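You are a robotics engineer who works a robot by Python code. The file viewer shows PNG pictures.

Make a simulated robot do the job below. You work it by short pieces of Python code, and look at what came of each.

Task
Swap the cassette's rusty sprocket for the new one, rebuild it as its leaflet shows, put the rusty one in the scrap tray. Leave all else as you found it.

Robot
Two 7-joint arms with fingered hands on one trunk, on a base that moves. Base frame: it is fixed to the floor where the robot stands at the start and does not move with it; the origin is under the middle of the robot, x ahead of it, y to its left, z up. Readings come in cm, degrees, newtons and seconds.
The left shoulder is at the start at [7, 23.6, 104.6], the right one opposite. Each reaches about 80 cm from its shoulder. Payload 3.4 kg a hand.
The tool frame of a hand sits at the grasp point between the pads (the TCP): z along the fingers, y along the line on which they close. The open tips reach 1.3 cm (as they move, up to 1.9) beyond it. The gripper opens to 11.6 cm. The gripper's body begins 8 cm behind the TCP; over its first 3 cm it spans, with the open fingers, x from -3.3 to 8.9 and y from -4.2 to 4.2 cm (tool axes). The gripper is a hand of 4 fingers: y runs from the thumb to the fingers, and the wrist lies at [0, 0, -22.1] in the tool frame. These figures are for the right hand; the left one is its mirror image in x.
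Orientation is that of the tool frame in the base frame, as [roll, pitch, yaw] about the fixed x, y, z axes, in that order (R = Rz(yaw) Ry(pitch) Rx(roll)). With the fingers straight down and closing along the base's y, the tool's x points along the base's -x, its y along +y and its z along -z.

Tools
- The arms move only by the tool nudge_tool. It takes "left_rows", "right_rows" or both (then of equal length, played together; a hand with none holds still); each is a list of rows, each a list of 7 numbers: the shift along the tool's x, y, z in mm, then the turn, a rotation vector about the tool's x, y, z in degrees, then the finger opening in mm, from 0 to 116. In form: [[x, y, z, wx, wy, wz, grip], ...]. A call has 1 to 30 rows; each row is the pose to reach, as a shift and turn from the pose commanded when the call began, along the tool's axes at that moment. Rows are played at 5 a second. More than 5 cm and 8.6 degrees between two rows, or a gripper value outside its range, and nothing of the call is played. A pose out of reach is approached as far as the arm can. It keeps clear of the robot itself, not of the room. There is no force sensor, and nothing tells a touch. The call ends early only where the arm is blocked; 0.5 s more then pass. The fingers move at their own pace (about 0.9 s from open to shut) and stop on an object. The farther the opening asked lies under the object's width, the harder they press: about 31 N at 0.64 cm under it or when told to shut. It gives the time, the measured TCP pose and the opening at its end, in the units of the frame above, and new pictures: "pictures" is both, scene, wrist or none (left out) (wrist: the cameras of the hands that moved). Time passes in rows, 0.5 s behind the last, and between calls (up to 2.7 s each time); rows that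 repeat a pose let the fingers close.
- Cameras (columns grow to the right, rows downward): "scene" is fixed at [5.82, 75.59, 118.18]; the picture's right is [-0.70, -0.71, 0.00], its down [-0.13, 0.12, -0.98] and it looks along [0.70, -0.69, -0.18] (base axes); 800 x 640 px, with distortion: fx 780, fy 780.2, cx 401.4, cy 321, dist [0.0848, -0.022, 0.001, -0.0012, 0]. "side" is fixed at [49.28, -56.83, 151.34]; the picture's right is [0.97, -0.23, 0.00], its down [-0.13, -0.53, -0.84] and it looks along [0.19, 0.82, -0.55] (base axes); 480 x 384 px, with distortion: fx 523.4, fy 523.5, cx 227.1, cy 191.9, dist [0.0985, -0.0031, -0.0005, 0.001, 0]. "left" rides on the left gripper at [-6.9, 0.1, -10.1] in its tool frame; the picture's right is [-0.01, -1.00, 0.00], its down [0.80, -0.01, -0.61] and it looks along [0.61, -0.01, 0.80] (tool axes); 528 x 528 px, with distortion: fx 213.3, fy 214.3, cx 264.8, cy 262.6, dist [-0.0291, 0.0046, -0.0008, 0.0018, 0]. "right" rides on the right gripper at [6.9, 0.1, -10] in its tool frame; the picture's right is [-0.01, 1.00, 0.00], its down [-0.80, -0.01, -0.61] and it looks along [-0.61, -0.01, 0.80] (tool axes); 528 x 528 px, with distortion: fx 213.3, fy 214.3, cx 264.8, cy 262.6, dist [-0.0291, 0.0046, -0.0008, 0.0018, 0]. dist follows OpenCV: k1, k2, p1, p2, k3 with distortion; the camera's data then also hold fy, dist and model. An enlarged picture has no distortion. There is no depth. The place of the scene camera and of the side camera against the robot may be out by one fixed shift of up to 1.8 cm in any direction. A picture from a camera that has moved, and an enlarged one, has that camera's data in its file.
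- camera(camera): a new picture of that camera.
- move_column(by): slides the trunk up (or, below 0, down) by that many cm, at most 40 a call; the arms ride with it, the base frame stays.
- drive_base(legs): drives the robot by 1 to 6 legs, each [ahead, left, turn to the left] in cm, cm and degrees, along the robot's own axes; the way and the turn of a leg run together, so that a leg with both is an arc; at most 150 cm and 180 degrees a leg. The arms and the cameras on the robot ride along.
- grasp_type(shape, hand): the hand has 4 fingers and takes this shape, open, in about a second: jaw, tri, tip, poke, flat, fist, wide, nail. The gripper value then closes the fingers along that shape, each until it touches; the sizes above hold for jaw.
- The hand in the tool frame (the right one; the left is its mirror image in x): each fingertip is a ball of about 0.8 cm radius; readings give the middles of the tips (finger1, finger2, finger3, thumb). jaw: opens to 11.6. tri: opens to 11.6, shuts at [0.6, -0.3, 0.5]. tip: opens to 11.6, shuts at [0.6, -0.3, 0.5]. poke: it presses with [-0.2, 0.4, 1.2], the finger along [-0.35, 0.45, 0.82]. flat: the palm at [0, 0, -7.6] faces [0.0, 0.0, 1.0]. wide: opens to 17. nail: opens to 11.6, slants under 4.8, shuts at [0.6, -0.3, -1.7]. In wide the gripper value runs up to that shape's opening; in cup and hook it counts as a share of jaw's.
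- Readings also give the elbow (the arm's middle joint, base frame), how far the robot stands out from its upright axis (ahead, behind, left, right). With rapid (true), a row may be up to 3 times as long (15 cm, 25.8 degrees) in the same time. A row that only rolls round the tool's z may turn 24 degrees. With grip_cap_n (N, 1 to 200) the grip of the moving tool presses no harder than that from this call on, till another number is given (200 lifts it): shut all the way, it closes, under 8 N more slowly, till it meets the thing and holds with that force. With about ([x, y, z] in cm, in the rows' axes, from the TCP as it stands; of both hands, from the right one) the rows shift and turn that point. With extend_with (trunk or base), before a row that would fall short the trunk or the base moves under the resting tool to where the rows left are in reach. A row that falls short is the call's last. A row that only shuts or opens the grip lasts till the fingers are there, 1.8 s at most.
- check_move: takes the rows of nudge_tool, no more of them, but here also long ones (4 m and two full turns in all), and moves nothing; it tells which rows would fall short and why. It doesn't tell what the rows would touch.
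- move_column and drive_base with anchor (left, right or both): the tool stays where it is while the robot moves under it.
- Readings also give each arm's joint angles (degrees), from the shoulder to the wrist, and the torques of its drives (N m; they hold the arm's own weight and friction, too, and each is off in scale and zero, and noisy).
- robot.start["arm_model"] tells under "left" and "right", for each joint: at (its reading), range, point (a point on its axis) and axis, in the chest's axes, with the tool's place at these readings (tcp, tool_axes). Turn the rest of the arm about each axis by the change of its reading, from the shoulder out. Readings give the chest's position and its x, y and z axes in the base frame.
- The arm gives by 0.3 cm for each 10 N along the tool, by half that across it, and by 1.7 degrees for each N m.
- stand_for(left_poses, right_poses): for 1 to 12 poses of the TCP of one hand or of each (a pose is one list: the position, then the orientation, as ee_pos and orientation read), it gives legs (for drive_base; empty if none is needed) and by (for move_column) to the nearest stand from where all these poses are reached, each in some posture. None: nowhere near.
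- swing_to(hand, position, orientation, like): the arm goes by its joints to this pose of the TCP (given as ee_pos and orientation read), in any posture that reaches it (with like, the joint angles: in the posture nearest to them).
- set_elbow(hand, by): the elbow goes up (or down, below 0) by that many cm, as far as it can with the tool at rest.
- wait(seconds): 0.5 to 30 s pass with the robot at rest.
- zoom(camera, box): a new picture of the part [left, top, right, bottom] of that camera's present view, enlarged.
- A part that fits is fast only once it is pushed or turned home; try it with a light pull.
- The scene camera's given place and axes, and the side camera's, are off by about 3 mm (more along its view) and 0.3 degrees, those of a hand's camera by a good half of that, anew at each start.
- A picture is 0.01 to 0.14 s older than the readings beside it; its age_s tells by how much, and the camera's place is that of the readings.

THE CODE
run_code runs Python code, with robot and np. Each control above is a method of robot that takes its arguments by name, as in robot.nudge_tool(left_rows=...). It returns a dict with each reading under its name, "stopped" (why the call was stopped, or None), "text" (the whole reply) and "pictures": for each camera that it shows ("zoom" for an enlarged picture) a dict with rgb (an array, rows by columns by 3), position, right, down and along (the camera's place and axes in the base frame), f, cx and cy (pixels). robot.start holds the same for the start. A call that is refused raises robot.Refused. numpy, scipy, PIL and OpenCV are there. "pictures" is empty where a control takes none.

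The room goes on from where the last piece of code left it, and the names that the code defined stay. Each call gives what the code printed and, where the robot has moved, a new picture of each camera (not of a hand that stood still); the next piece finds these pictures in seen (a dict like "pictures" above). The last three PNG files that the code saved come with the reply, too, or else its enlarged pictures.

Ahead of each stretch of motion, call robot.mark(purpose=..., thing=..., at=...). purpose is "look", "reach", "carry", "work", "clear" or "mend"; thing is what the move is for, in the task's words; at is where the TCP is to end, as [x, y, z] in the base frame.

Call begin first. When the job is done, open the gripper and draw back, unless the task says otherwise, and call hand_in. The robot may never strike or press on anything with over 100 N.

Request:
begin()

```text
The code runs in /workdir/runs/start0.
t: 0.0
left_ee_pos: [41.42, 23.16, 117.57]
left_orientation: [-180.0, 0.0, 180.0]
left_grip_width: 11.6
left_shape: jaw
left_fingertips: [[-1.82, 6.58, 0.5], [1.97, 6.56, 0.58], [1.82, -6.6, 0.46], [-1.88, -6.55, 0.49]]
left_joint angles: [-21.5, 146.5, 53.6, 75.9, -40.5, 112.2, -56.1]
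left_joint torques: [8.09, 3.05, 3.1, -3.99, 0.02, 0.02, -0.02]
left_elbow: [17.55, 36.8, 126.25]
right_ee_pos: [54.23, -17.27, 113.93]
right_orientation: [179.9, 0.1, 179.9]
right_grip_width: 11.58
right_shape: jaw
right_fingertips: [[1.96, 6.53, 0.55], [-1.87, 6.6, 0.49], [-1.88, -6.58, 0.54], [1.8, -6.58, 0.5]]
right_joint angles: [131.1, 9.6, -114.1, 33.3, -54.2, 115.1, 113.1]
right_joint torques: [12.1, 0.51, 4.34, -3.8, 0.1, 0.1, -0.09]
right_elbow: [28.53, -25.54, 121.5]
trunk travel left (down, up): [-55.3, 38.7]
robot x, y, heading: [-0.24, -0.02, 0.0]
stands out: [59.0, 26.3, 44.5, 32.8]
chest position: [0.31, 0.1, 104.72]
chest axes: [[1.0, 0.0, -0.0027], [0.0, 1.0, -0.0004], [0.0027, 0.0004, 1.0]]
at 0 s; pictures: scene, right, left, side
```

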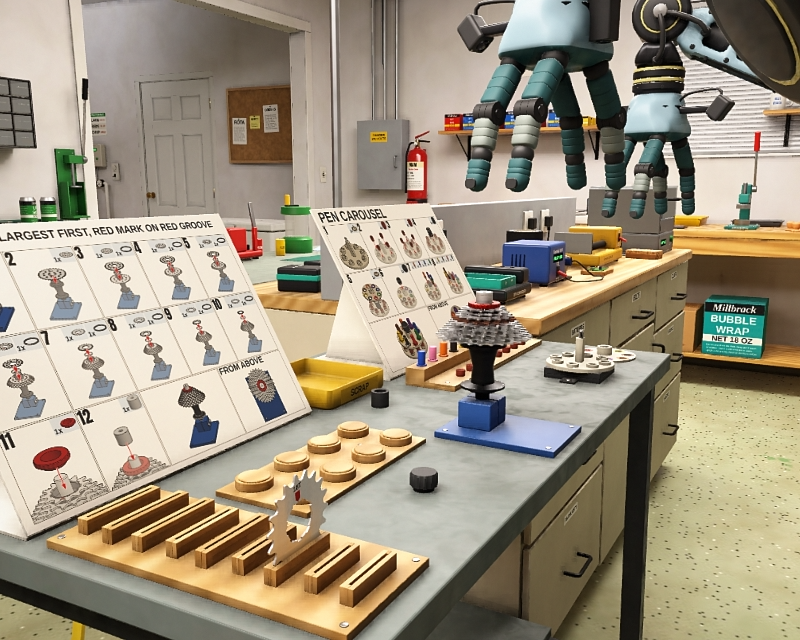

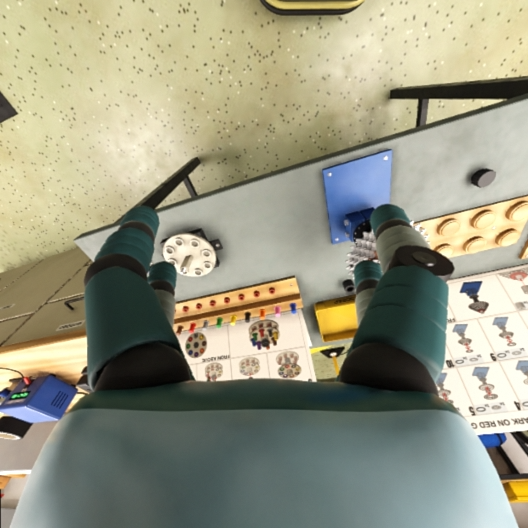

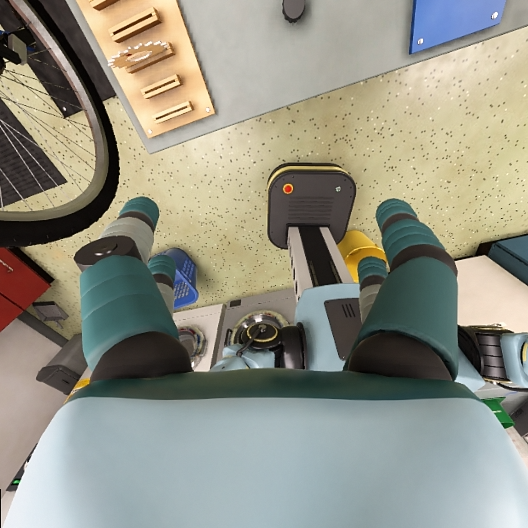

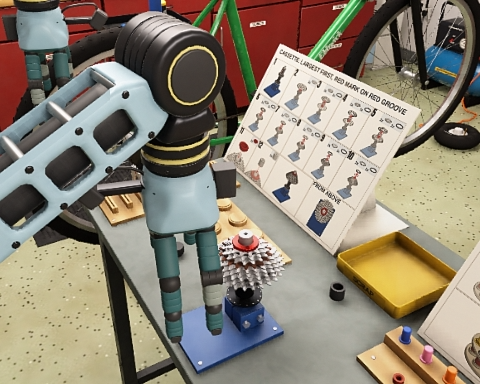

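```python
from PIL import Image
import json
def sv(p,name):
    Image.fromarray(p['rgb']).save(name)
def zm(cam,box,name=None):
    r=robot.zoom(camera=cam,box=box)
    p=r['pictures']['zoom']
    if name: sv(p,name)
    return p
print(robot.start.keys())
print(robot.start['arm_model'])
p=zm('scene',[0,200,320,520],'a.png')
print({k:v for k,v in p.items() if k!='rgb'},p['rgb'].shape)
p=zm('side',[220,40,430,260],'b.png')
p=zm('scene',[420,270,550,400],'c.png')
```

```text
dict_keys(['stopped', 'text', 't', 'left_ee_pos', 'left_orientation', 'left_grip_width', 'left_shape', 'left_fingertips', 'left_joint angles', 'left_joint torques', 'left_elbow', 'right_ee_pos', 'right_orientation', 'right_grip_width', 'right_shape', 'right_fingertips', 'right_joint angles', 'right_joint torques', 'right_elbow', 'trunk travel left (down, up)', 'robot x, y, heading', 'stands out', 'chest position', 'chest axes', 'pictures', 'arm_model'])
{'left': {'at': [-21.48, 146.47, 53.57, 75.88, -40.48, 112.21, -56.15], 'range': [[-66.0, 170.0], [-23.0, 147.0], [-147.0, 147.0], [2.0, 144.0], [-164.0, 164.0], [-115.0, 115.0], [-172.0, 172.0]], 'point': [[6.71, 16.88, 0.03], [6.71, 23.57, 0.04], [9.2, 28.1, 6.41], [17.05, 36.74, 21.85], [24.85, 33.74, 27.57], [40.68, 23.09, 35.44], [40.7, 23.09, 29.94]], 'axis': [[0.0, -1.0, -0.0004], [0.9315, 0.0002, -0.3637], [-0.3031, -0.5521, -0.7767], [0.6302, 0.4952, -0.598], [-0.7671, 0.5159, -0.3813], [0.5571, 0.8305, 0.0028], [-0.0045, -0.0004, 1.0]], 'slides': [False, False, False, False, False, False, False], 'tcp': [40.78, 23.1, 13.3], 'tool_axes': [[-1.0, 0.0, -0.0045], [0.0, 1.0, 0.0004], [0.0045, 0.0004, -1.0]]}, 'right': {'at': [131.08, 9.6, -114.13, 33.29, -54.23, 115.09, 113.11], 'range': [[-66.0, 170.0], [-23.0, 147.0], [-147.0, 147.0], [2.0, 144.0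], [-164.0, 164.0], [-115.0, 115.0], [-172.0, 172.0]], 'point': [[6.71, -16.96, 0.02], [6.71, -23.65, 0.02], [12.8, -25.02, 5.35], [28.09, -25.64, 17.2], [36.41, -24.62, 22.89], [53.55, -17.31, 31.76], [53.58, -17.3, 26.26]], 'axis': [[0.0, -1.0, -0.0004], [0.6592, 0.0003, -0.752], [0.7415, -0.167, 0.6499], [-0.5503, 0.4027, 0.7314], [0.8305, 0.3543, 0.4298], [-0.3915, 0.9202, -0.0021], [0.0067, 0.0006, -1.0]], 'slides': [False, False, False, False, False, False, False], 'tcp': [53.69, -17.29, 9.62], 'tool_axes': [[-1.0, 0.0011, -0.0067], [0.0011, 1.0, 0.0006], [0.0067, 0.0006, -1.0]]}}
{'position': array([  5.82,  75.59, 118.18]), 'right': array([-0.7049, -0.7093,  0.    ]), 'down': array([-0.1251,  0.1243, -0.9843]), 'along': array([ 0.6982, -0.6938, -0.1764]), 'f': 1568.9, 'cx': 797.7, 'cy': 242.6, 'age_s': 0.08} (640, 800, 3)
at 0 s; pictures: a.png, b.png, c.png
```

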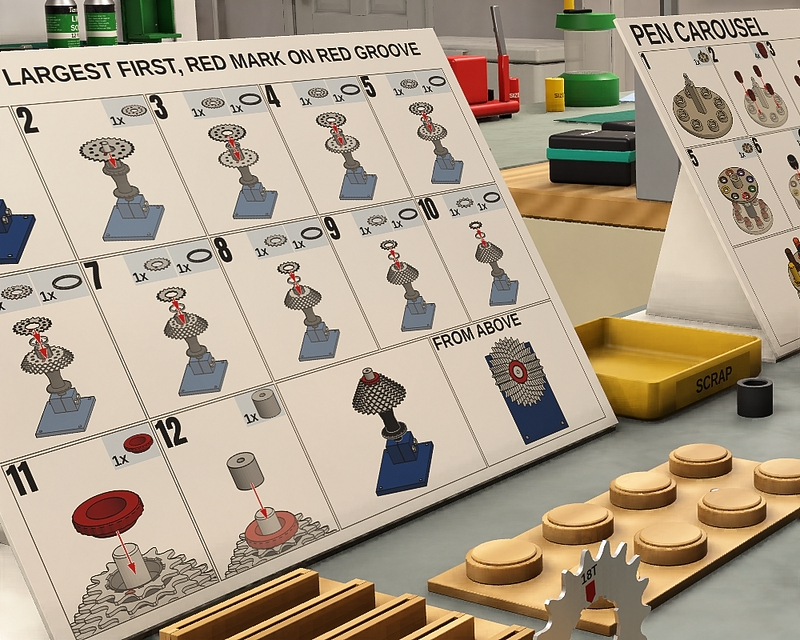

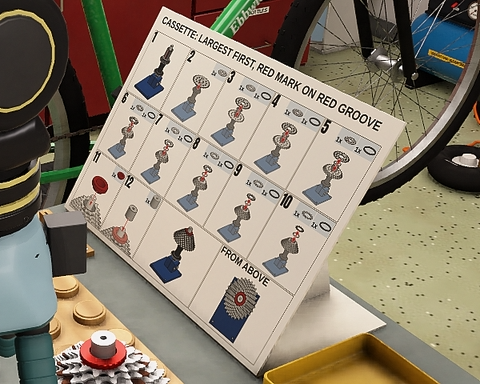

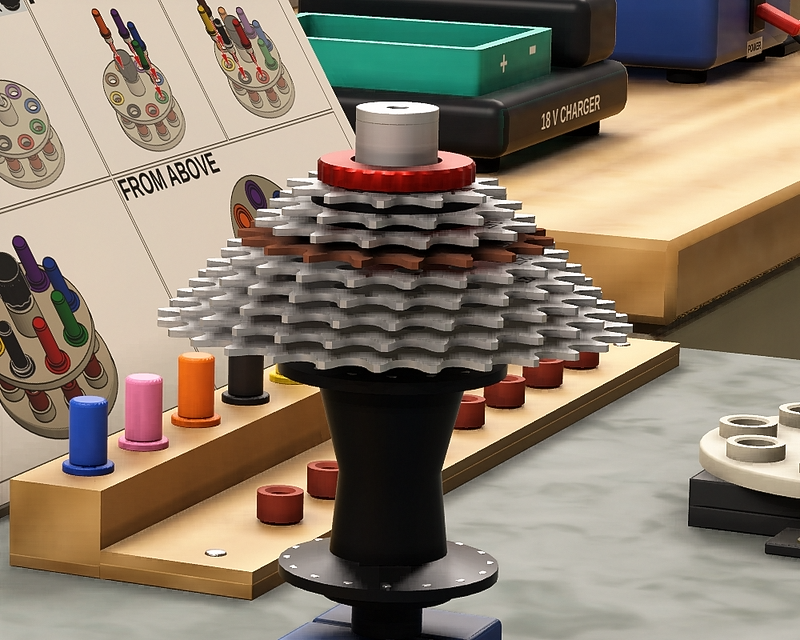

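```python
p=zm('scene',[0,380,170,520],'a.png')
p=zm('scene',[0,225,160,355],'b.png')
p=zm('scene',[150,345,300,465],'c.png')
```

```text
at 0 s; pictures: a.png, b.png, c.png
```

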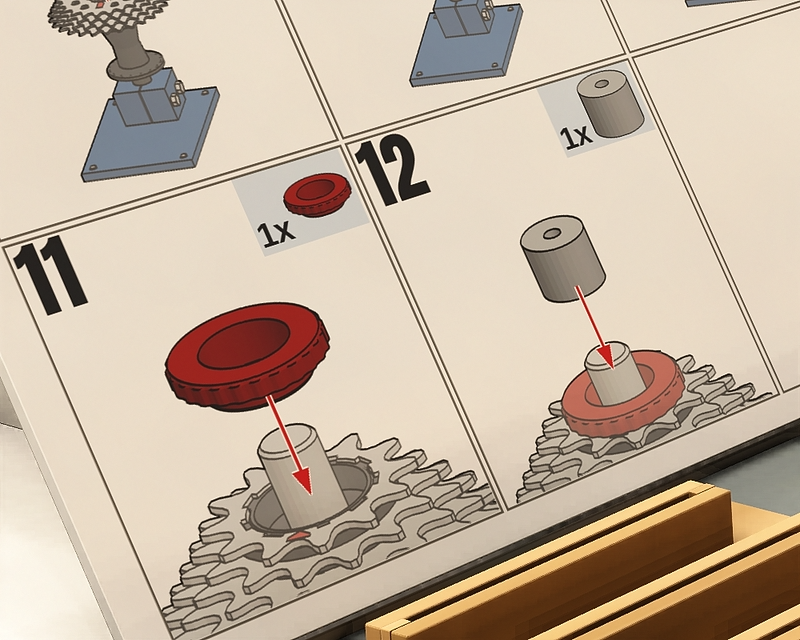

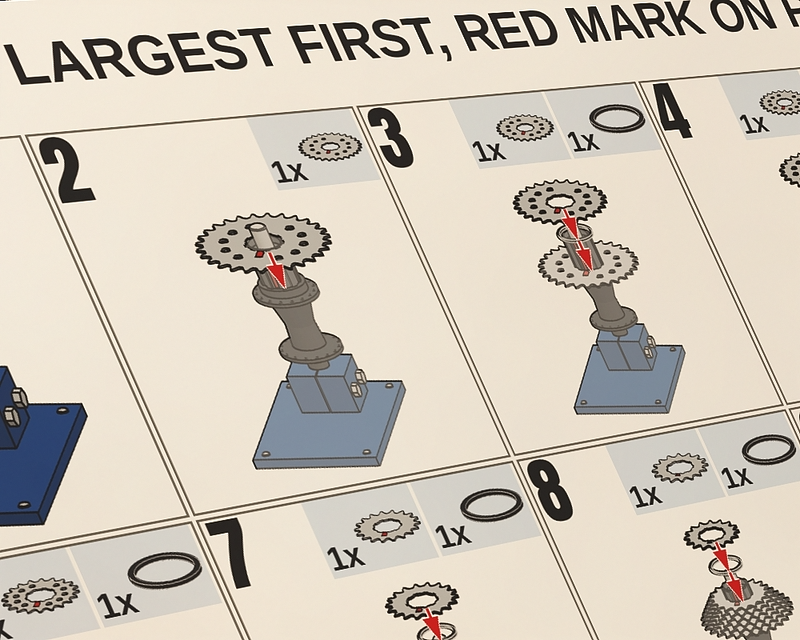

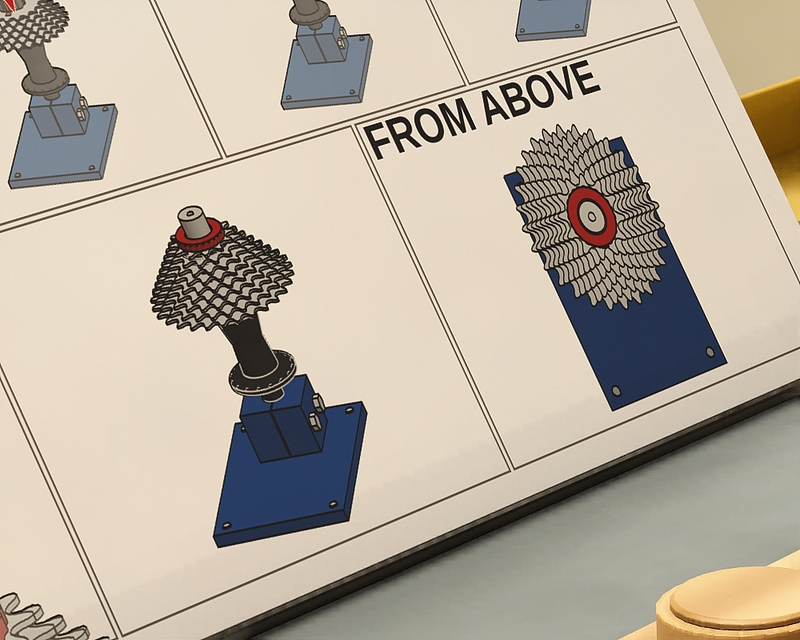

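```python
p=zm('side',[200,215,300,295],'a.png')
p=zm('scene',[220,455,370,595],'b.png')
p=zm('scene',[200,370,480,520],'c.png')
```

```text
at 0 s; pictures: a.png, b.png, c.png
```

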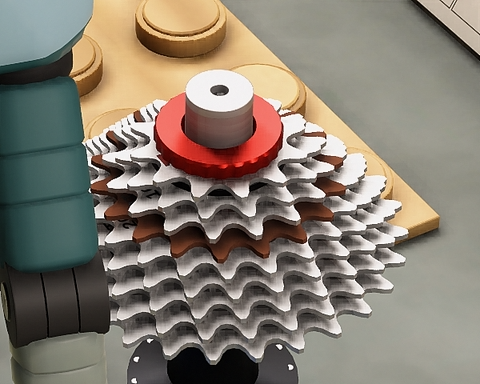

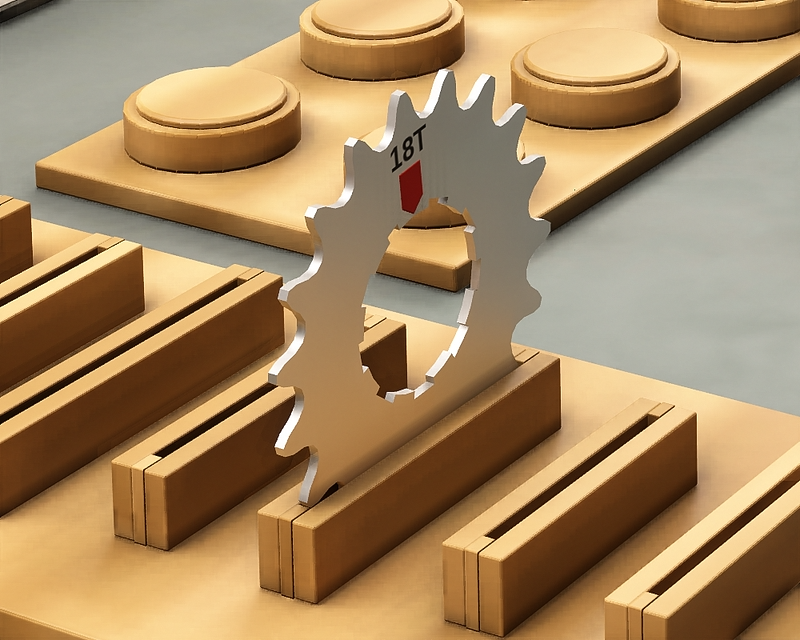

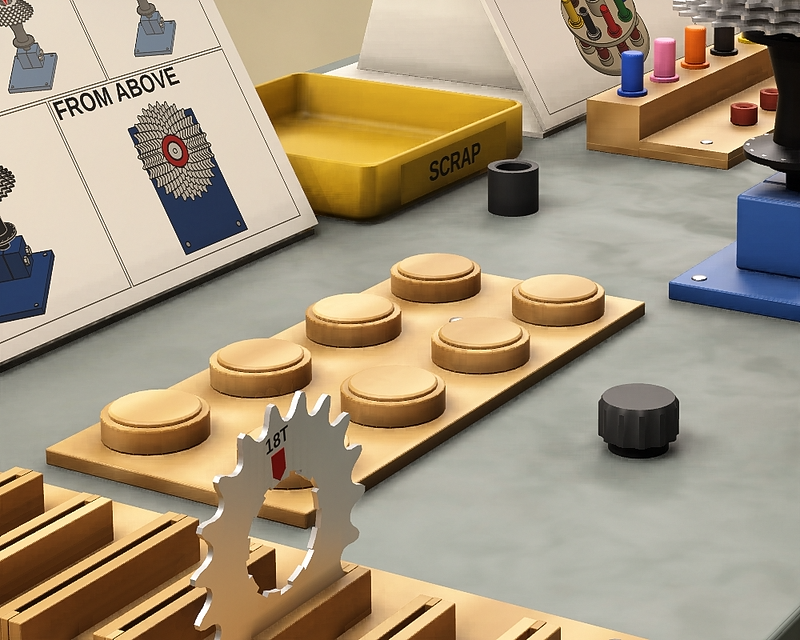

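```python
p=zm('scene',[455,100,605,220],'a.png')
p=zm('scene',[445,280,525,344],'b.png')
p=zm('side',[150,270,250,350],'c.png')
```

```text
at 0 s; pictures: a.png, b.png, c.png
```

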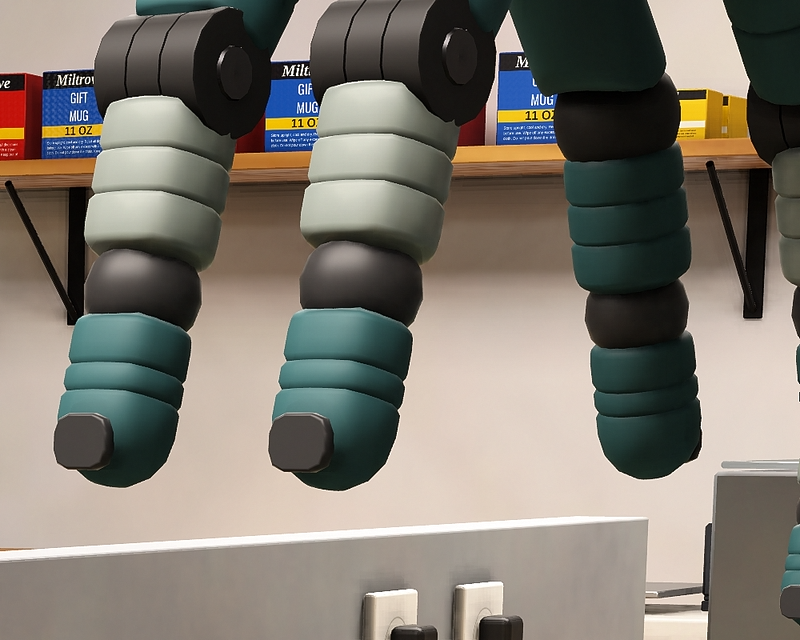

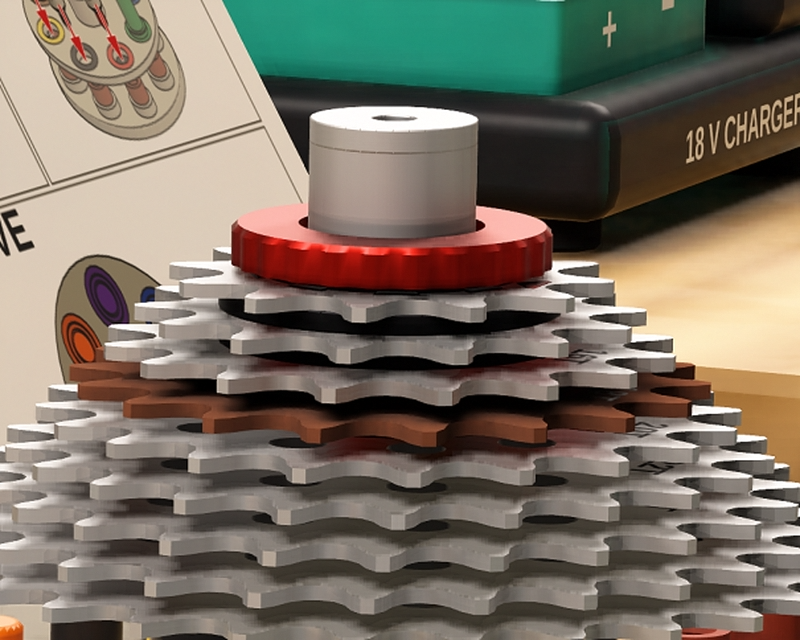

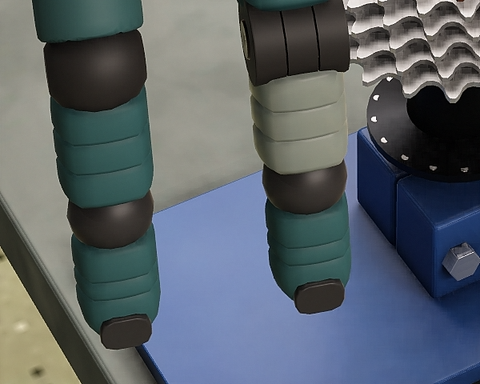

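```python
p=zm('left',[80,0,230,150],'a.png')
p=zm('right',[300,130,528,358],'b.png')
p=zm('scene',[30,470,440,640],'c.png')
```

```text
at 0 s; pictures: a.png, b.png, c.png
```

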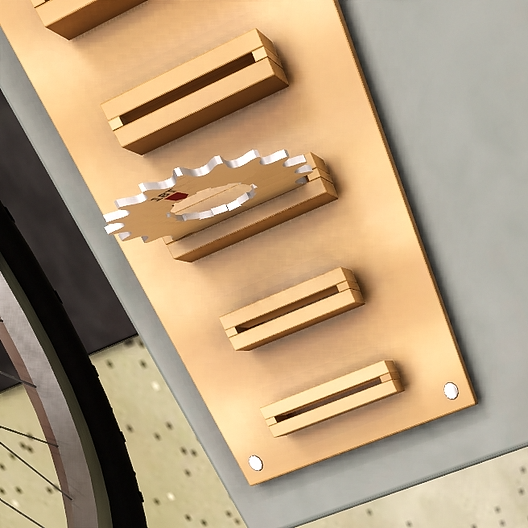

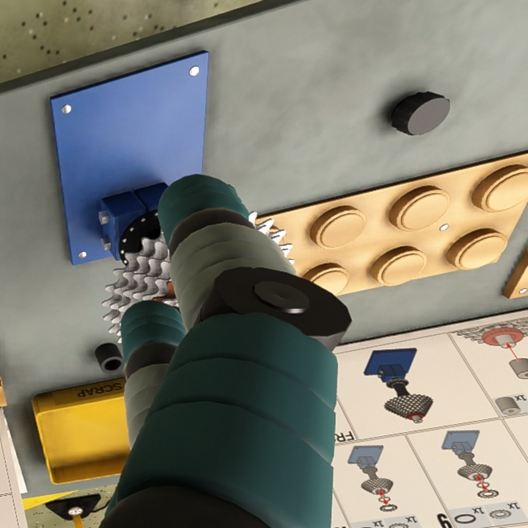

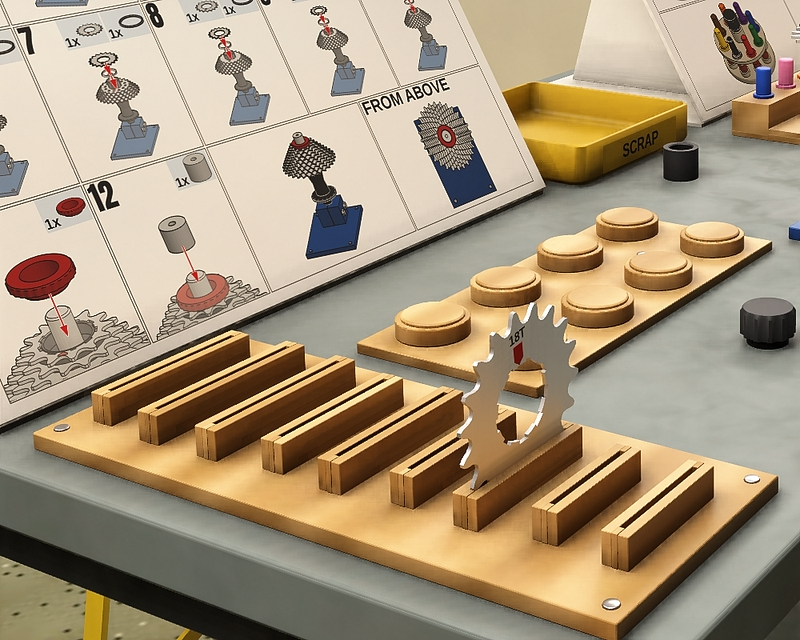

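```python
import cv2
from scipy.spatial.transform import Rotation as Rot
from scipy.optimize import least_squares
from PIL import ImageDraw
S=robot.start
print({c:{k:v for k,v in S['pictures'][c].items() if k!='rgb'} for c in S['pictures']})
def Rm(o): return Rot.from_euler('xyz',o,degrees=True).as_matrix()
def camR(p): return np.array([p['right'],p['down'],p['along']],float)
def proj(p,X,off=None):
    X=np.atleast_2d(np.array(X,float)); pos=np.array(p['position'],float)+(0 if off is None else off)
    c=(X-pos)@camR(p).T
    x=c[:,0]/c[:,2]; y=c[:,1]/c[:,2]
    if p.get('dist') is not None:
        k1,k2,p1,p2,k3=p['dist']; r2=x*x+y*y
        rad=1+k1*r2+k2*r2**2+k3*r2**3
        x,y=x*rad+2*p1*x*y+p2*(r2+2*x*x), y*rad+p1*(r2+2*y*y)+2*p2*x*y
    return np.stack([p['f']*x+p['cx'],p.get('fy',p['f'])*y+p['cy']],1)
def ray(p,u,v):
    if p.get('dist') is not None:
        K=np.array([[p['f'],0,p['cx']],[0,p.get('fy',p['f']),p['cy']],[0,0,1]])
        x,y=cv2.undistortPoints(np.array([[[u,v]]],float),K,np.array(p['dist'],float))[0,0]
    else: x=(u-p['cx'])/p['f']; y=(v-p['cy'])/p['f']
    d=camR(p).T@np.array([x,y,1.]); return d/np.linalg.norm(d)
def onz(p,u,v,z,off=None):
    d=ray(p,u,v); o=np.array(p['position'],float)+(0 if off is None else off)
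    return o+d*(z-o[2])/d[2]
def tri(obs):
    A=np.zeros((3,3));b=np.zeros(3);L=[]
    for ob in obs:
        p,u,v=ob[:3]; o=np.array(p['position'],float)+(ob[3] if len(ob)>3 else 0)
        d=ray(p,u,v); M=np.eye(3)-np.outer(d,d); A+=M;b+=M@o;L.append((M,o))
    X=np.linalg.solve(A,b)
    return X,[float(np.linalg.norm(M@(X-o))) for M,o in L]
def tips(r,h):
    return np.array(r[h+'_ee_pos'])+np.array(r[h+'_fingertips'])@Rm(r[h+'_orientation']).T
def draw(p,pts,name,rad=None,off=None,lines=None):
    im=Image.fromarray(p['rgb']).convert('RGB'); d=ImageDraw.Draw(im)
    if pts is not None and len(pts):
      for X in np.atleast_2d(pts):
        (u,v),=proj(p,X,off)
        rr=2 if rad is None else rad*p['f']/((X-p['position'])@p['along'])
        d.ellipse([u-rr,v-rr,u+rr,v+rr],outline=(255,0,255))
    for L in (lines or []):
        uv=proj(p,L,off); d.line([tuple(q) for q in uv],fill=(0,255,0))
    im.save(name)
T=np.vstack([tips(S,'left'),tips(S,'right')]);print(T)
pa=zm('scene',[455,100,605,220]);draw(pa,T,'a.png',0.8)
pb=zm('scene',[590,140,710,236]);draw(pb,T,'b.png',0.8)
pc=zm('side',[150,270,250,350]);draw(pc,T,'c.png',0.8)
```

```text
{'scene': {'position': array([  5.82,  75.59, 118.18]), 'right': array([-0.7049, -0.7093,  0.    ]), 'down': array([-0.1251,  0.1243, -0.9843]), 'along': array([ 0.6982, -0.6938, -0.1764]), 'f': 780.0, 'cx': 401.4, 'cy': 321.0, 'fy': 780.2, 'dist': array([ 0.0848, -0.022 ,  0.001 , -0.0012,  0.    ]), 'model': 'radial', 'age_s': 0.08}, 'right': {'position': array([ 47.5 , -17.22, 123.9 ]), 'right': array([ 1.080e-02,  9.999e-01, -3.000e-04]), 'down': array([ 0.7935, -0.0083,  0.6085]), 'along': array([ 0.6085, -0.0068, -0.7936]), 'f': 213.3, 'cx': 264.8, 'cy': 262.6, 'fy': 214.3, 'dist': array([-0.0291,  0.0046, -0.0008,  0.0018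,  0.    ]), 'model': 'radial', 'age_s': 0.095}, 'left': {'position': array([ 48.41,  23.27, 127.64]), 'right': array([ 1.05e-02, -1.00e+00, -6.00e-04]), 'down': array([-0.7948, -0.0088,  0.6068]), 'along': array([-0.6068, -0.0059, -0.7949]), 'f': 213.3, 'cx': 264.8, 'cy': 262.6, 'fy': 214.3, 'dist': array([-0.0291,  0.0046, -0.0008,  0.0018,  0.    ]), 'model': 'radial', 'age_s': 0.096}, 'side': {'position': array([ 49.28, -56.83, 151.34]), 'right': array([ 0.9732, -0.2298,  0.    ]), 'down': array([-0.1256, -0.5318, -0.8375]), 'along': array([ 0.1925,  0.8151, -0.5464]), 'f': 523.4, 'cx': 227.1, 'cy': 191.9, 'fy': 523.5, 'dist': array([ 0.0985, -0.0031, -0.0005,  0.001 ,  0.    ]), 'model': 'radial', 'age_s': 0.09}}
[[ 43.24        29.74       117.07      ]
 [ 39.45        29.72       116.99      ]
 [ 39.6         16.56       117.11      ]
 [ 43.3         16.61       117.08      ]
 [ 52.28234466 -10.73564076 113.38797781]
 [ 56.11235005 -10.67243011 113.45478441]
 [ 56.09947419 -23.85232037 113.38179862]
 [ 52.41941547 -23.84596727 113.41537569]]
at 0 s; pictures: a.png, b.png, c.png
```

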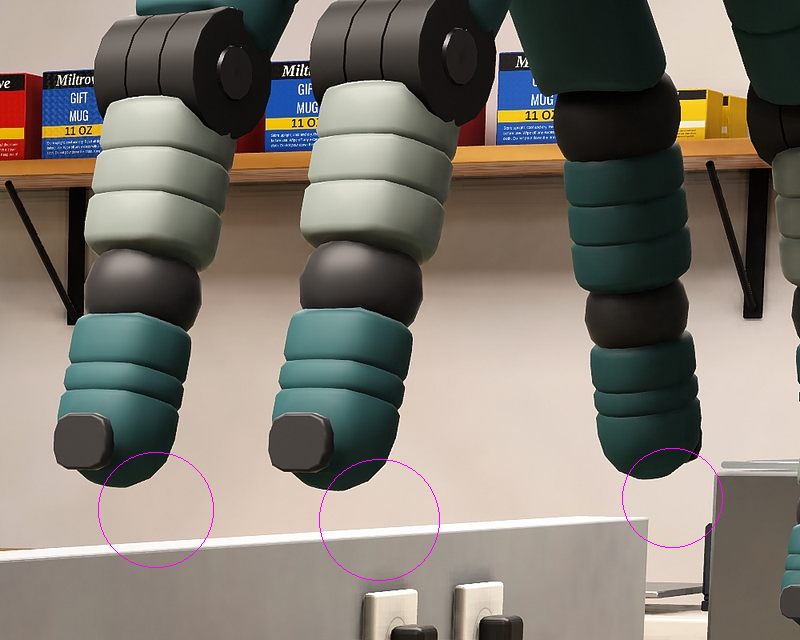

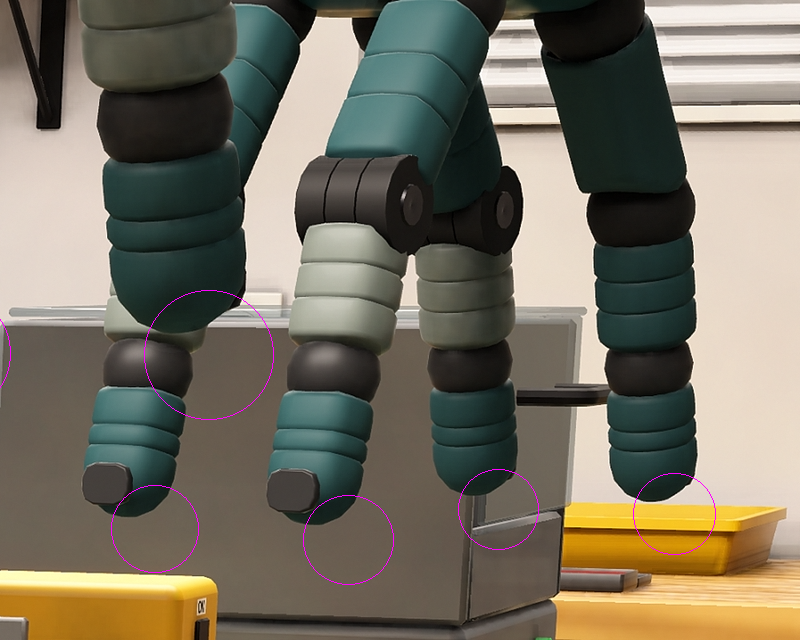

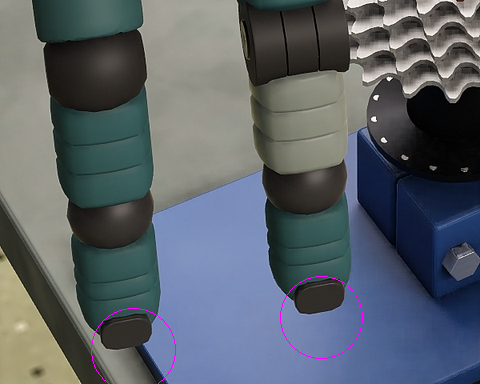

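```python
cal=[(pa,T[0],(122,431)),(pa,T[1],(338,430)),(pa,T[3],(648,429)),(pb,T[5],(133,474)),(pb,T[4],(318,480)),(pb,T[6],(473,455)),(pb,T[7],(651,460)),(pb,T[2],(177,268)),(pc,T[7],(117,297)),(pc,T[6],(309,264))]
def res(o): return np.concatenate([(proj(p,X,o)[0]-uv)/p['f']*np.linalg.norm(X-p['position']) for p,X,uv in cal])
s=least_squares(res,[0,0,0]);OFF=s.x;print(OFF,res(OFF).round(2))
zs1=zm('scene',[425,370,590,470],'a.png')
zd1=zm('side',[170,290,300,384],'b.png')
zr1=zm('right',[310,135,420,255],'c.png')
```

```text
[-0.09318315 -0.68395807 -1.04276314] [-0.02  0.04  0.09  0.14 -0.02  0.06  0.01 -0.03  0.18  0.04  0.17  0.06
  0.14  0.02  0.01  0.01  0.26 -0.25  0.18 -0.22]
at 0 s; pictures: a.png, b.png, c.png
```

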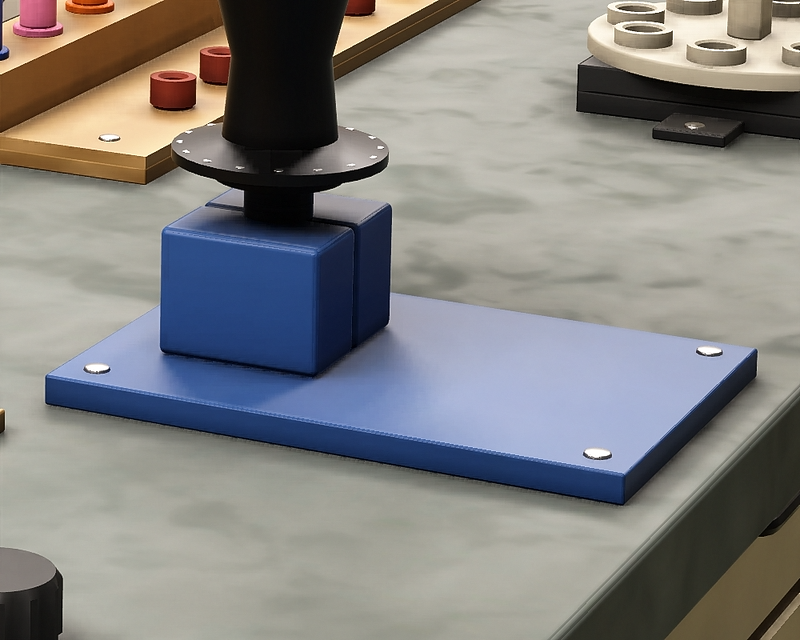

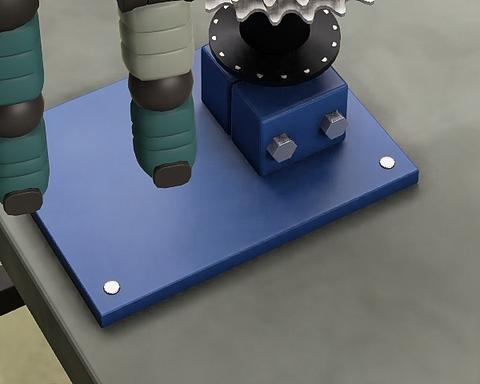

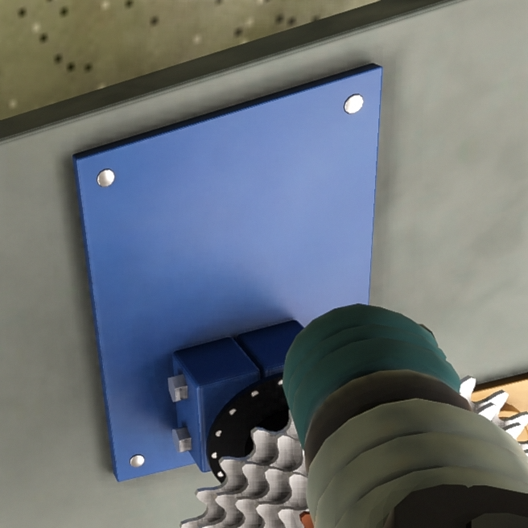

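```python
print('A',tri([(zs1,709,351,OFF),(zd1,111,287,OFF),(zr1,106,177)]))
print('A',tri([(zs1,709,351,OFF),(zd1,111,287,OFF)]))
print('B',tri([(zs1,597,454,OFF),(zr1,354,103)]))
print('C',tri([(zd1,387,162,OFF),(zr1,137,461)]))
zs2=zm('scene',[445,280,525,344]); zd2=zm('side',[200,215,300,295])
print('cap top',tri([(zs2,395,118,OFF),(zd2,219,90,OFF)]))
zl1=zm('left',[80,0,230,150]); zs3=zm('scene',[30,470,440,640])
print('rack screw1',tri([(zs3,752,479,OFF),(zl1,451,391)]))
print('rack screw2',tri([(zs3,611,604,OFF),(zl1,256,463)]))
print(zs2['f'],zd2['f'])
```

```text
A (array([57.36513649, -6.5367556 , 86.84230429]), [0.15160836801760466, 0.2807795905528759, 0.13767697654112665])
A (array([57.2824399 , -6.49647634, 86.82287543]), [0.21205603496891626, 0.2120560349689161])
B (array([55.00891669,  2.09200105, 86.84856121]), [0.0007653115728437685, 0.0007653115728596854])
C (array([69.83753066, -3.10713196, 87.20092068]), [0.15251007547014941, 0.15251007547017534])
cap top (array([ 65.77181325,   0.75343011, 103.6948815 ]), [0.11566528804579439, 0.1156652880457889])
rack screw1 (array([47.19641079, 32.20570335, 86.7968958 ]), [0.12471171518211915, 0.12471171518210754])
rack screw2 (array([44.22692252, 42.35595166, 86.7827448 ]), [0.08639196350825439, 0.08639196350826384])
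7797.9 2517.3
at 0 s; pictures: 024_zoom.png, 025_zoom.png, 026_zoom.png
```

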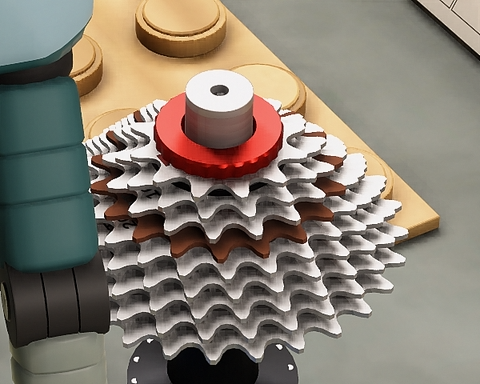

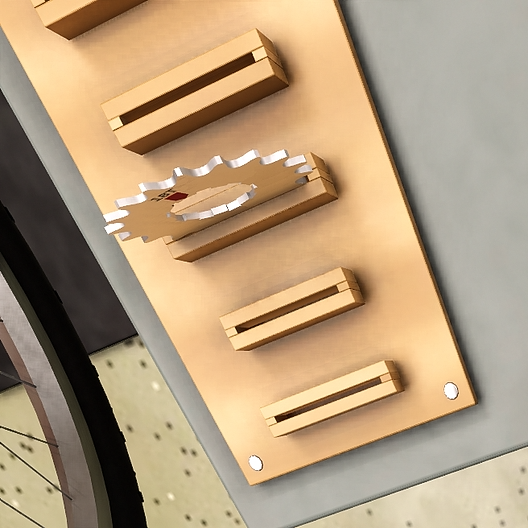

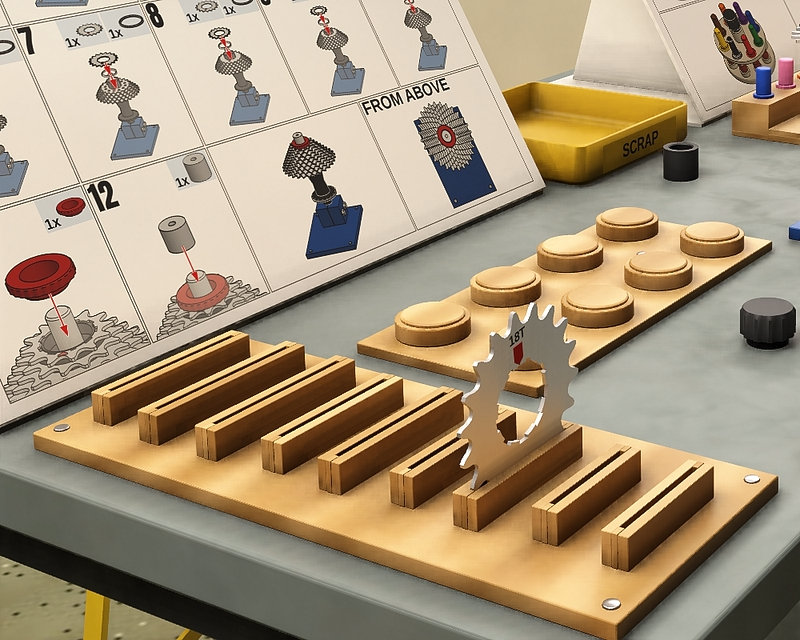

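```python
zs4=zm('scene',[300,405,440,517],'a.png')
zd4=zm('side',[320,215,470,335],'b.png')
zr4=zm('right',[405,180,528,275],'c.png')
```

```text
at 0 s; pictures: a.png, b.png, c.png
```

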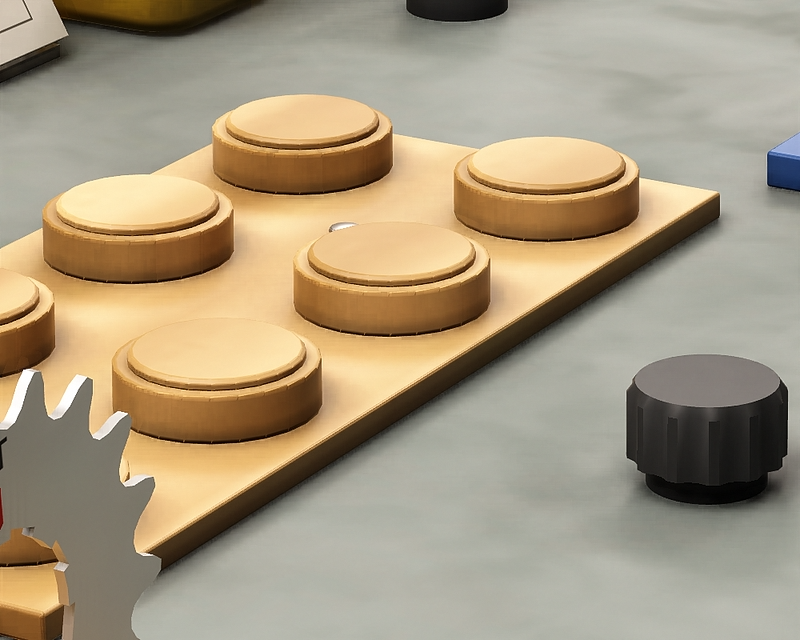

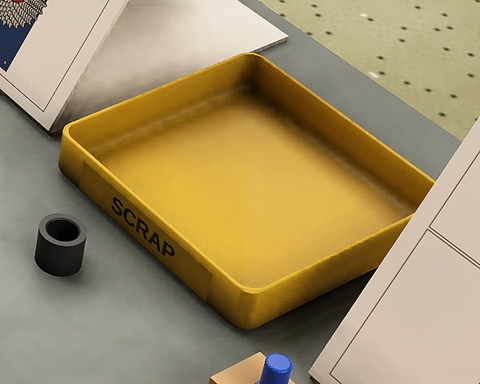

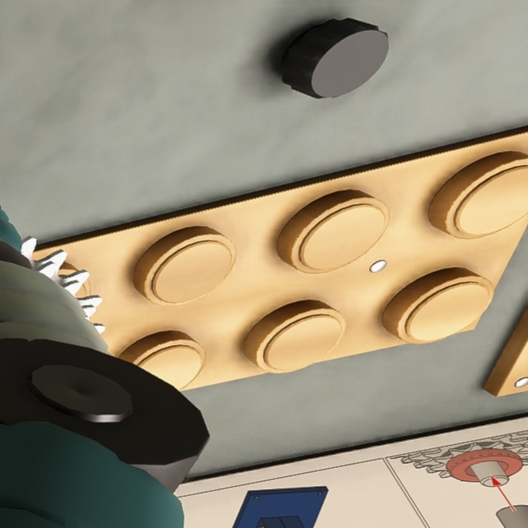

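```python
zz=zm('scene',[55,300,185,404],'a.png')
zz=zm('scene',[150,285,280,389],'b.png')
zs5=zm('scene',[240,460,370,580],'c.png')
```

```text
at 0 s; pictures: a.png, b.png, c.png
```

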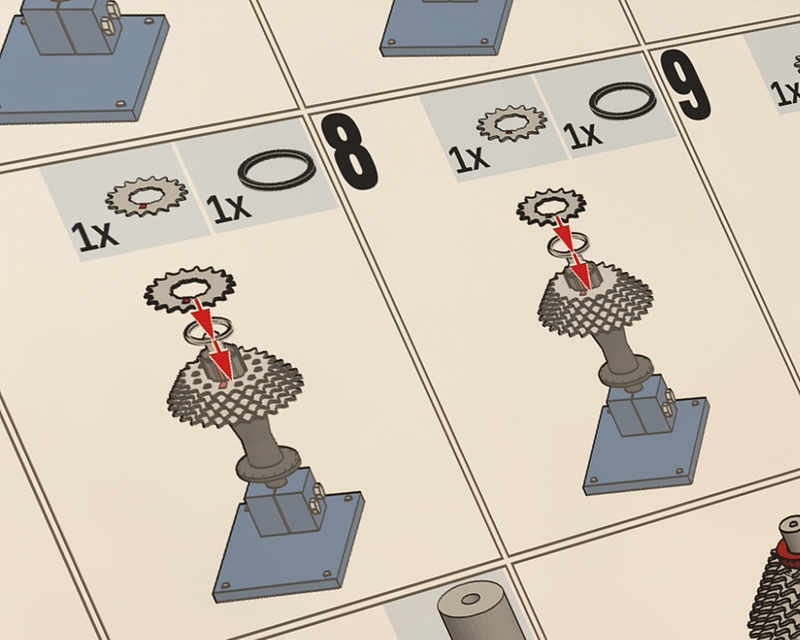

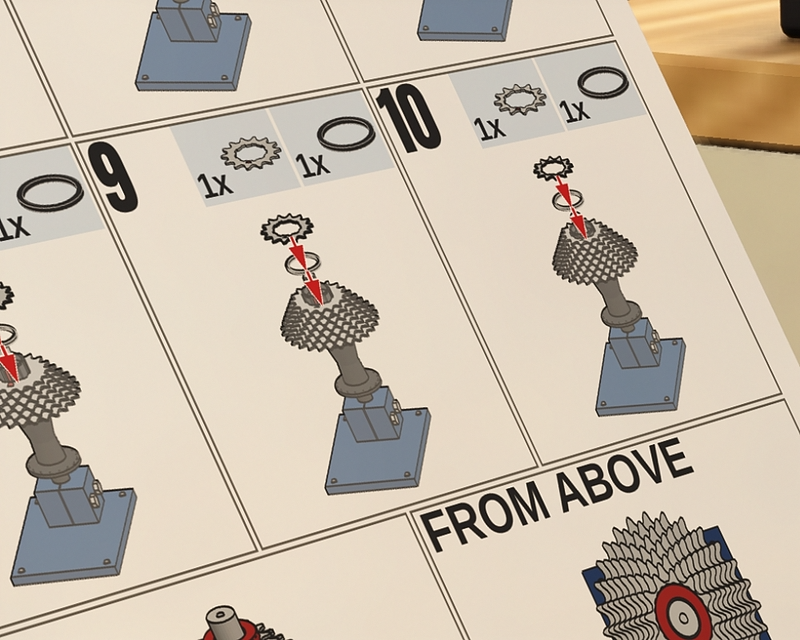

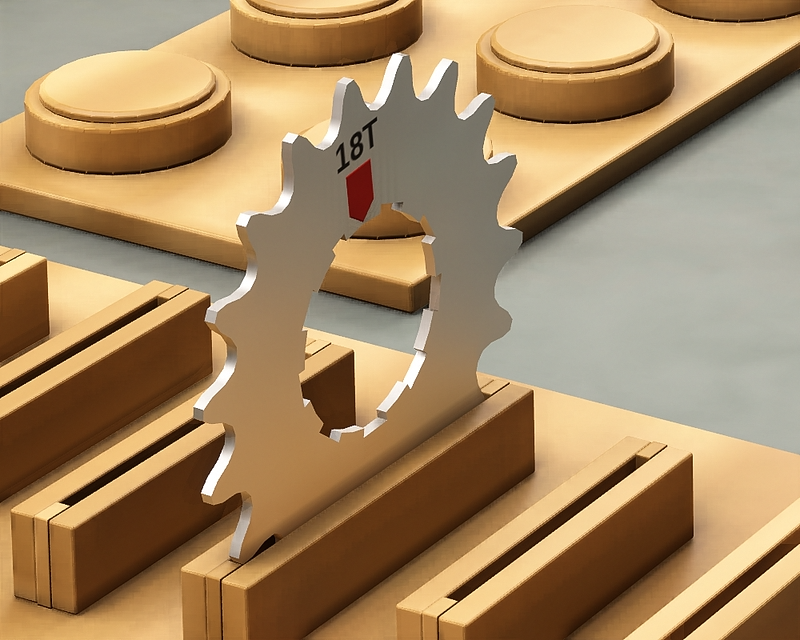

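```python
HUB=np.array([65.77,0.75,0]); TH=np.radians(15.5)
U=np.array([np.cos(TH),np.sin(TH),0]);V=np.array([-np.sin(TH),np.cos(TH),0]);Z=np.array([0,0,1.])
def uvz(X): X=np.array(X)-HUB; return np.array([X@U,X@V,X[2]]).round(2)
def W(u,v,z): return HUB+u*U+v*V+z*Z
for n,o in {'n2':[(zs4,391,253,OFF),(zr4,192,268)],'n3':[(zs4,216,352,OFF),(zr4,340,236)],'f2':[(zs4,137,203,OFF),(zr4,168,368)],'knob':[(zs4,707,380,OFF),(zr4,350,63)]}.items():
    X,e=tri(o);print(n,X.round(2),uvz(X),e)
for n,q in {'n1':(546,164),'f1':(302,120)}.items(): X=onz(zs4,*q,87.8,OFF);print(n,X.round(2),uvz(X))
X=onz(zs4,391,253,87.8,OFF);d=(X-zs4['position']-OFF)@zs4['along'];k=d/zs4['f'];print('peg dia',197*k,168*k,'h',50*k/0.93,12*k/.93)
for n,q,z in [('tray c1',(66,127),88.8),('c2',(252,54),88.8),('c3',(247,293),88.8),('c1b',(60,170),86),('c3b',(247,330),86),('sleeve',(58,262),86),('leaf corner',(52,133),86),('leaf2 corner',(310,376),86)]:
    X=onz(zd4,*q,z,OFF);print(n,X.round(1),uvz(X))
sc=S['pictures']['scene'];sd=S['pictures']['side']
for n,o in {'leaf top right':[(sc,218,214,OFF),(sd,405,94,OFF)],'leaf2 top left':[(sc,309,208,OFF)]}.items():
    if len(o)>1: X,e=tri(o);print(n,X.round(1),uvz(X),e)
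for n,q in {'leaf bl':(27,540),'leaf br':(311,412),'table corner R':(670,354),'leaf2 bl':(388,380),'edge':(430,600)}.items():
    X=onz(sc,*q,86,OFF);print(n,X.round(1),uvz(X))
for X in [[57.36,-6.54,86.8],[55,2.09,86.8],[47.2,32.2,86.8],[44.23,42.36,86.8]]: print(uvz(X))
X,e=tri([(zs5,358,190,OFF),(zl1,177,196)]);print('red mark',X,uvz(X),e)
```

```text
n2 [67.47 18.63 87.58] [ 6.42 16.77 87.58] [0.10730142445396537, 0.1073014244539761]
n3 [65.86 24.5  87.57] [ 6.43 22.86 87.57] [0.06653051191590885, 0.06653051191588356]
f2 [73.16 20.36 87.64] [12.36 16.93 87.64] [0.11136953723398181, 0.11136953723398624]
knob [58.03 19.69 87.91] [-2.4  20.32 87.91] [0.012477298422023199, 0.012477298422029602]
n1 [69.01 12.98 87.8 ] [ 6.39 10.92 87.8 ]
f1 [74.78 14.61 87.8 ] [12.39 10.94 87.8 ]
peg dia 3.8328350652915955 3.2686106140557767 h 1.046022341927732 0.25104536206265565
tray c1 [85.7  9.5 88.8] [21.58  3.06 88.8 ]
c2 [99.3 13.2 88.8] [35.61  3.05 88.8 ]
c3 [89.4 -4.6 88.8] [ 21.32 -11.46  88.8 ]
c1b [85.5  9.1 86. ] [21.28  2.72 86.  ]
c3b [89.9 -4.5 86. ] [ 21.87 -11.57  86.  ]
sleeve [82.5  2.2 86. ] [16.51 -3.07 86.  ]
leaf corner [86.4 12.2 86. ] [22.93  5.52 86.  ]
leaf2 corner [91.5 -8.  86. ] [ 22.42 -15.35  86.  ]
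leaf top right [ 98.1  18.1 113.7] [ 35.81   8.1  113.7 ] [1.0529150500544648, 1.0529150500544655]
leaf bl [75.2 52.  86. ] [22.74 46.89 86.  ]
leaf br [87.6 11.  86. ] [23.79  3.99 86.  ]
table corner R [ 70.5 -58.3  86. ] [-11.26 -58.17  86.  ]
leaf2 bl [92.7 -8.6 86. ] [ 23.51 -16.18  86.  ]
edge [43.  34.8 86. ] [-12.82  38.88  86.  ]
[-10.05  -4.78  86.8 ]
[-10.02   4.17  86.8 ]
[-9.49 35.27 86.8 ]
[-9.64 45.85 86.8 ]
red mark [52.87467645 39.69677429 92.83597654] [-2.02 40.98 92.84] [0.0967170059520437, 0.09671700595202921]
at 0 s; pictures: none, as the robot has not moved
```

```python
AM=S['arm_model']
def fk(h,q,full=False):
    m=AM[h];R=np.eye(3);t=np.zeros(3);pts=[]
    for i in range(7):
        a=np.array(m['axis'][i]);a=a/np.linalg.norm(a);p=np.array(m['point'][i])
        pts.append(R@p+t)
        Ri=Rot.from_rotvec(a*np.radians(q[i]-m['at'][i])).as_matrix()
        t=t+R@(p-Ri@p);R=R@Ri
    P=R@np.array(m['tcp'])+t;Q=R@np.array(m['tool_axes']).T
    return (P,Q,pts) if full else (P,Q)
def ik(h,P,Q,q0,wreg=0.002):
    lim=np.array(AM[h]['range'])
    def f(q):
        p,R=fk(h,q);return np.concatenate([p-P,Rot.from_matrix(R@Q.T).as_rotvec()*20,wreg*(q-q0)])
    s=least_squares(f,np.clip(q0,lim[:,0]+1,lim[:,1]-1),bounds=(lim[:,0],lim[:,1]),max_nfev=60)
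    return s.x,np.linalg.norm(s.fun[:6])
def Rdown(camdir,h):
    # fingers down; hand camera stands on the side camdir (deg, base frame)
    c=np.array([np.cos(np.radians(camdir)),np.sin(np.radians(camdir)),0]);x=c if h=='right' else -c
    z=-Z;return np.array([x,np.cross(z,x),z]).T
def eul(R): return Rot.from_matrix(R).as_euler('xyz',degrees=True).tolist()
def pose(P,R): return list(map(float,P))+eul(R)
lc=S['pictures']['left']
print('base front',onz(lc,310,163,20),onz(lc,310,163,0), onz(lc,268,190,20),onz(lc,356,190,20))
Rh=np.array([-Z,np.cross(U,-Z),U]).T  # left hand level, camera up
rp=[pose(W(0,0,103),Rdown(195.5,'right')),pose(W(0,0,110),Rdown(195.5,'right')),pose(W(6.4,16.8,88),Rdown(195.5,'right')),pose(W(27,-4.2,88),Rdown(195.5,'right'))]
lp=[pose(W(-2.5,40.6,90.6),Rh),pose(W(-10,40.6,90.6),Rh),pose(W(0,0,103),Rdown(195.5,'left'))]
print(robot.stand_for(left_poses=lp,right_poses=rp)['text'])
print(robot.stand_for(left_poses=lp,right_poses=rp[:3])['text'])
for h in ['left','right']:
    P,Q,pts=fk(h,AM[h]['at'],True);print(np.linalg.norm(pts[3]-pts[1]),np.linalg.norm(pts[5]-pts[3]))
```

```text
base front [25.1402503  1.8669786 20.       ] [20.81662531 -2.10979981  0.        ] [12.20014841 21.36169535 20.        ] [ 12.79093537 -23.20912772  20.        ]
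code12:28: UserWarning: Gimbal lock detected. Setting third angle to zero since it is not possible to uniquely determine all angles.
  lp=[pose(W(-2.5,40.6,90.6),Rh),pose(W(-10,40.6,90.6),Rh),pose(W(0,0,103),Rdown(195.5,'left'))]
legs: [[37.5, 7.5, 0.0], [0.0, 0.0, 15.0]]
by: 10.0
legs: [[30.0, 7.5, 0.0]]
by: 10.0
27.49619246368486 30.48585737682311
27.49939817523285 30.489245644981114
at 0 s; pictures: scene, side
```

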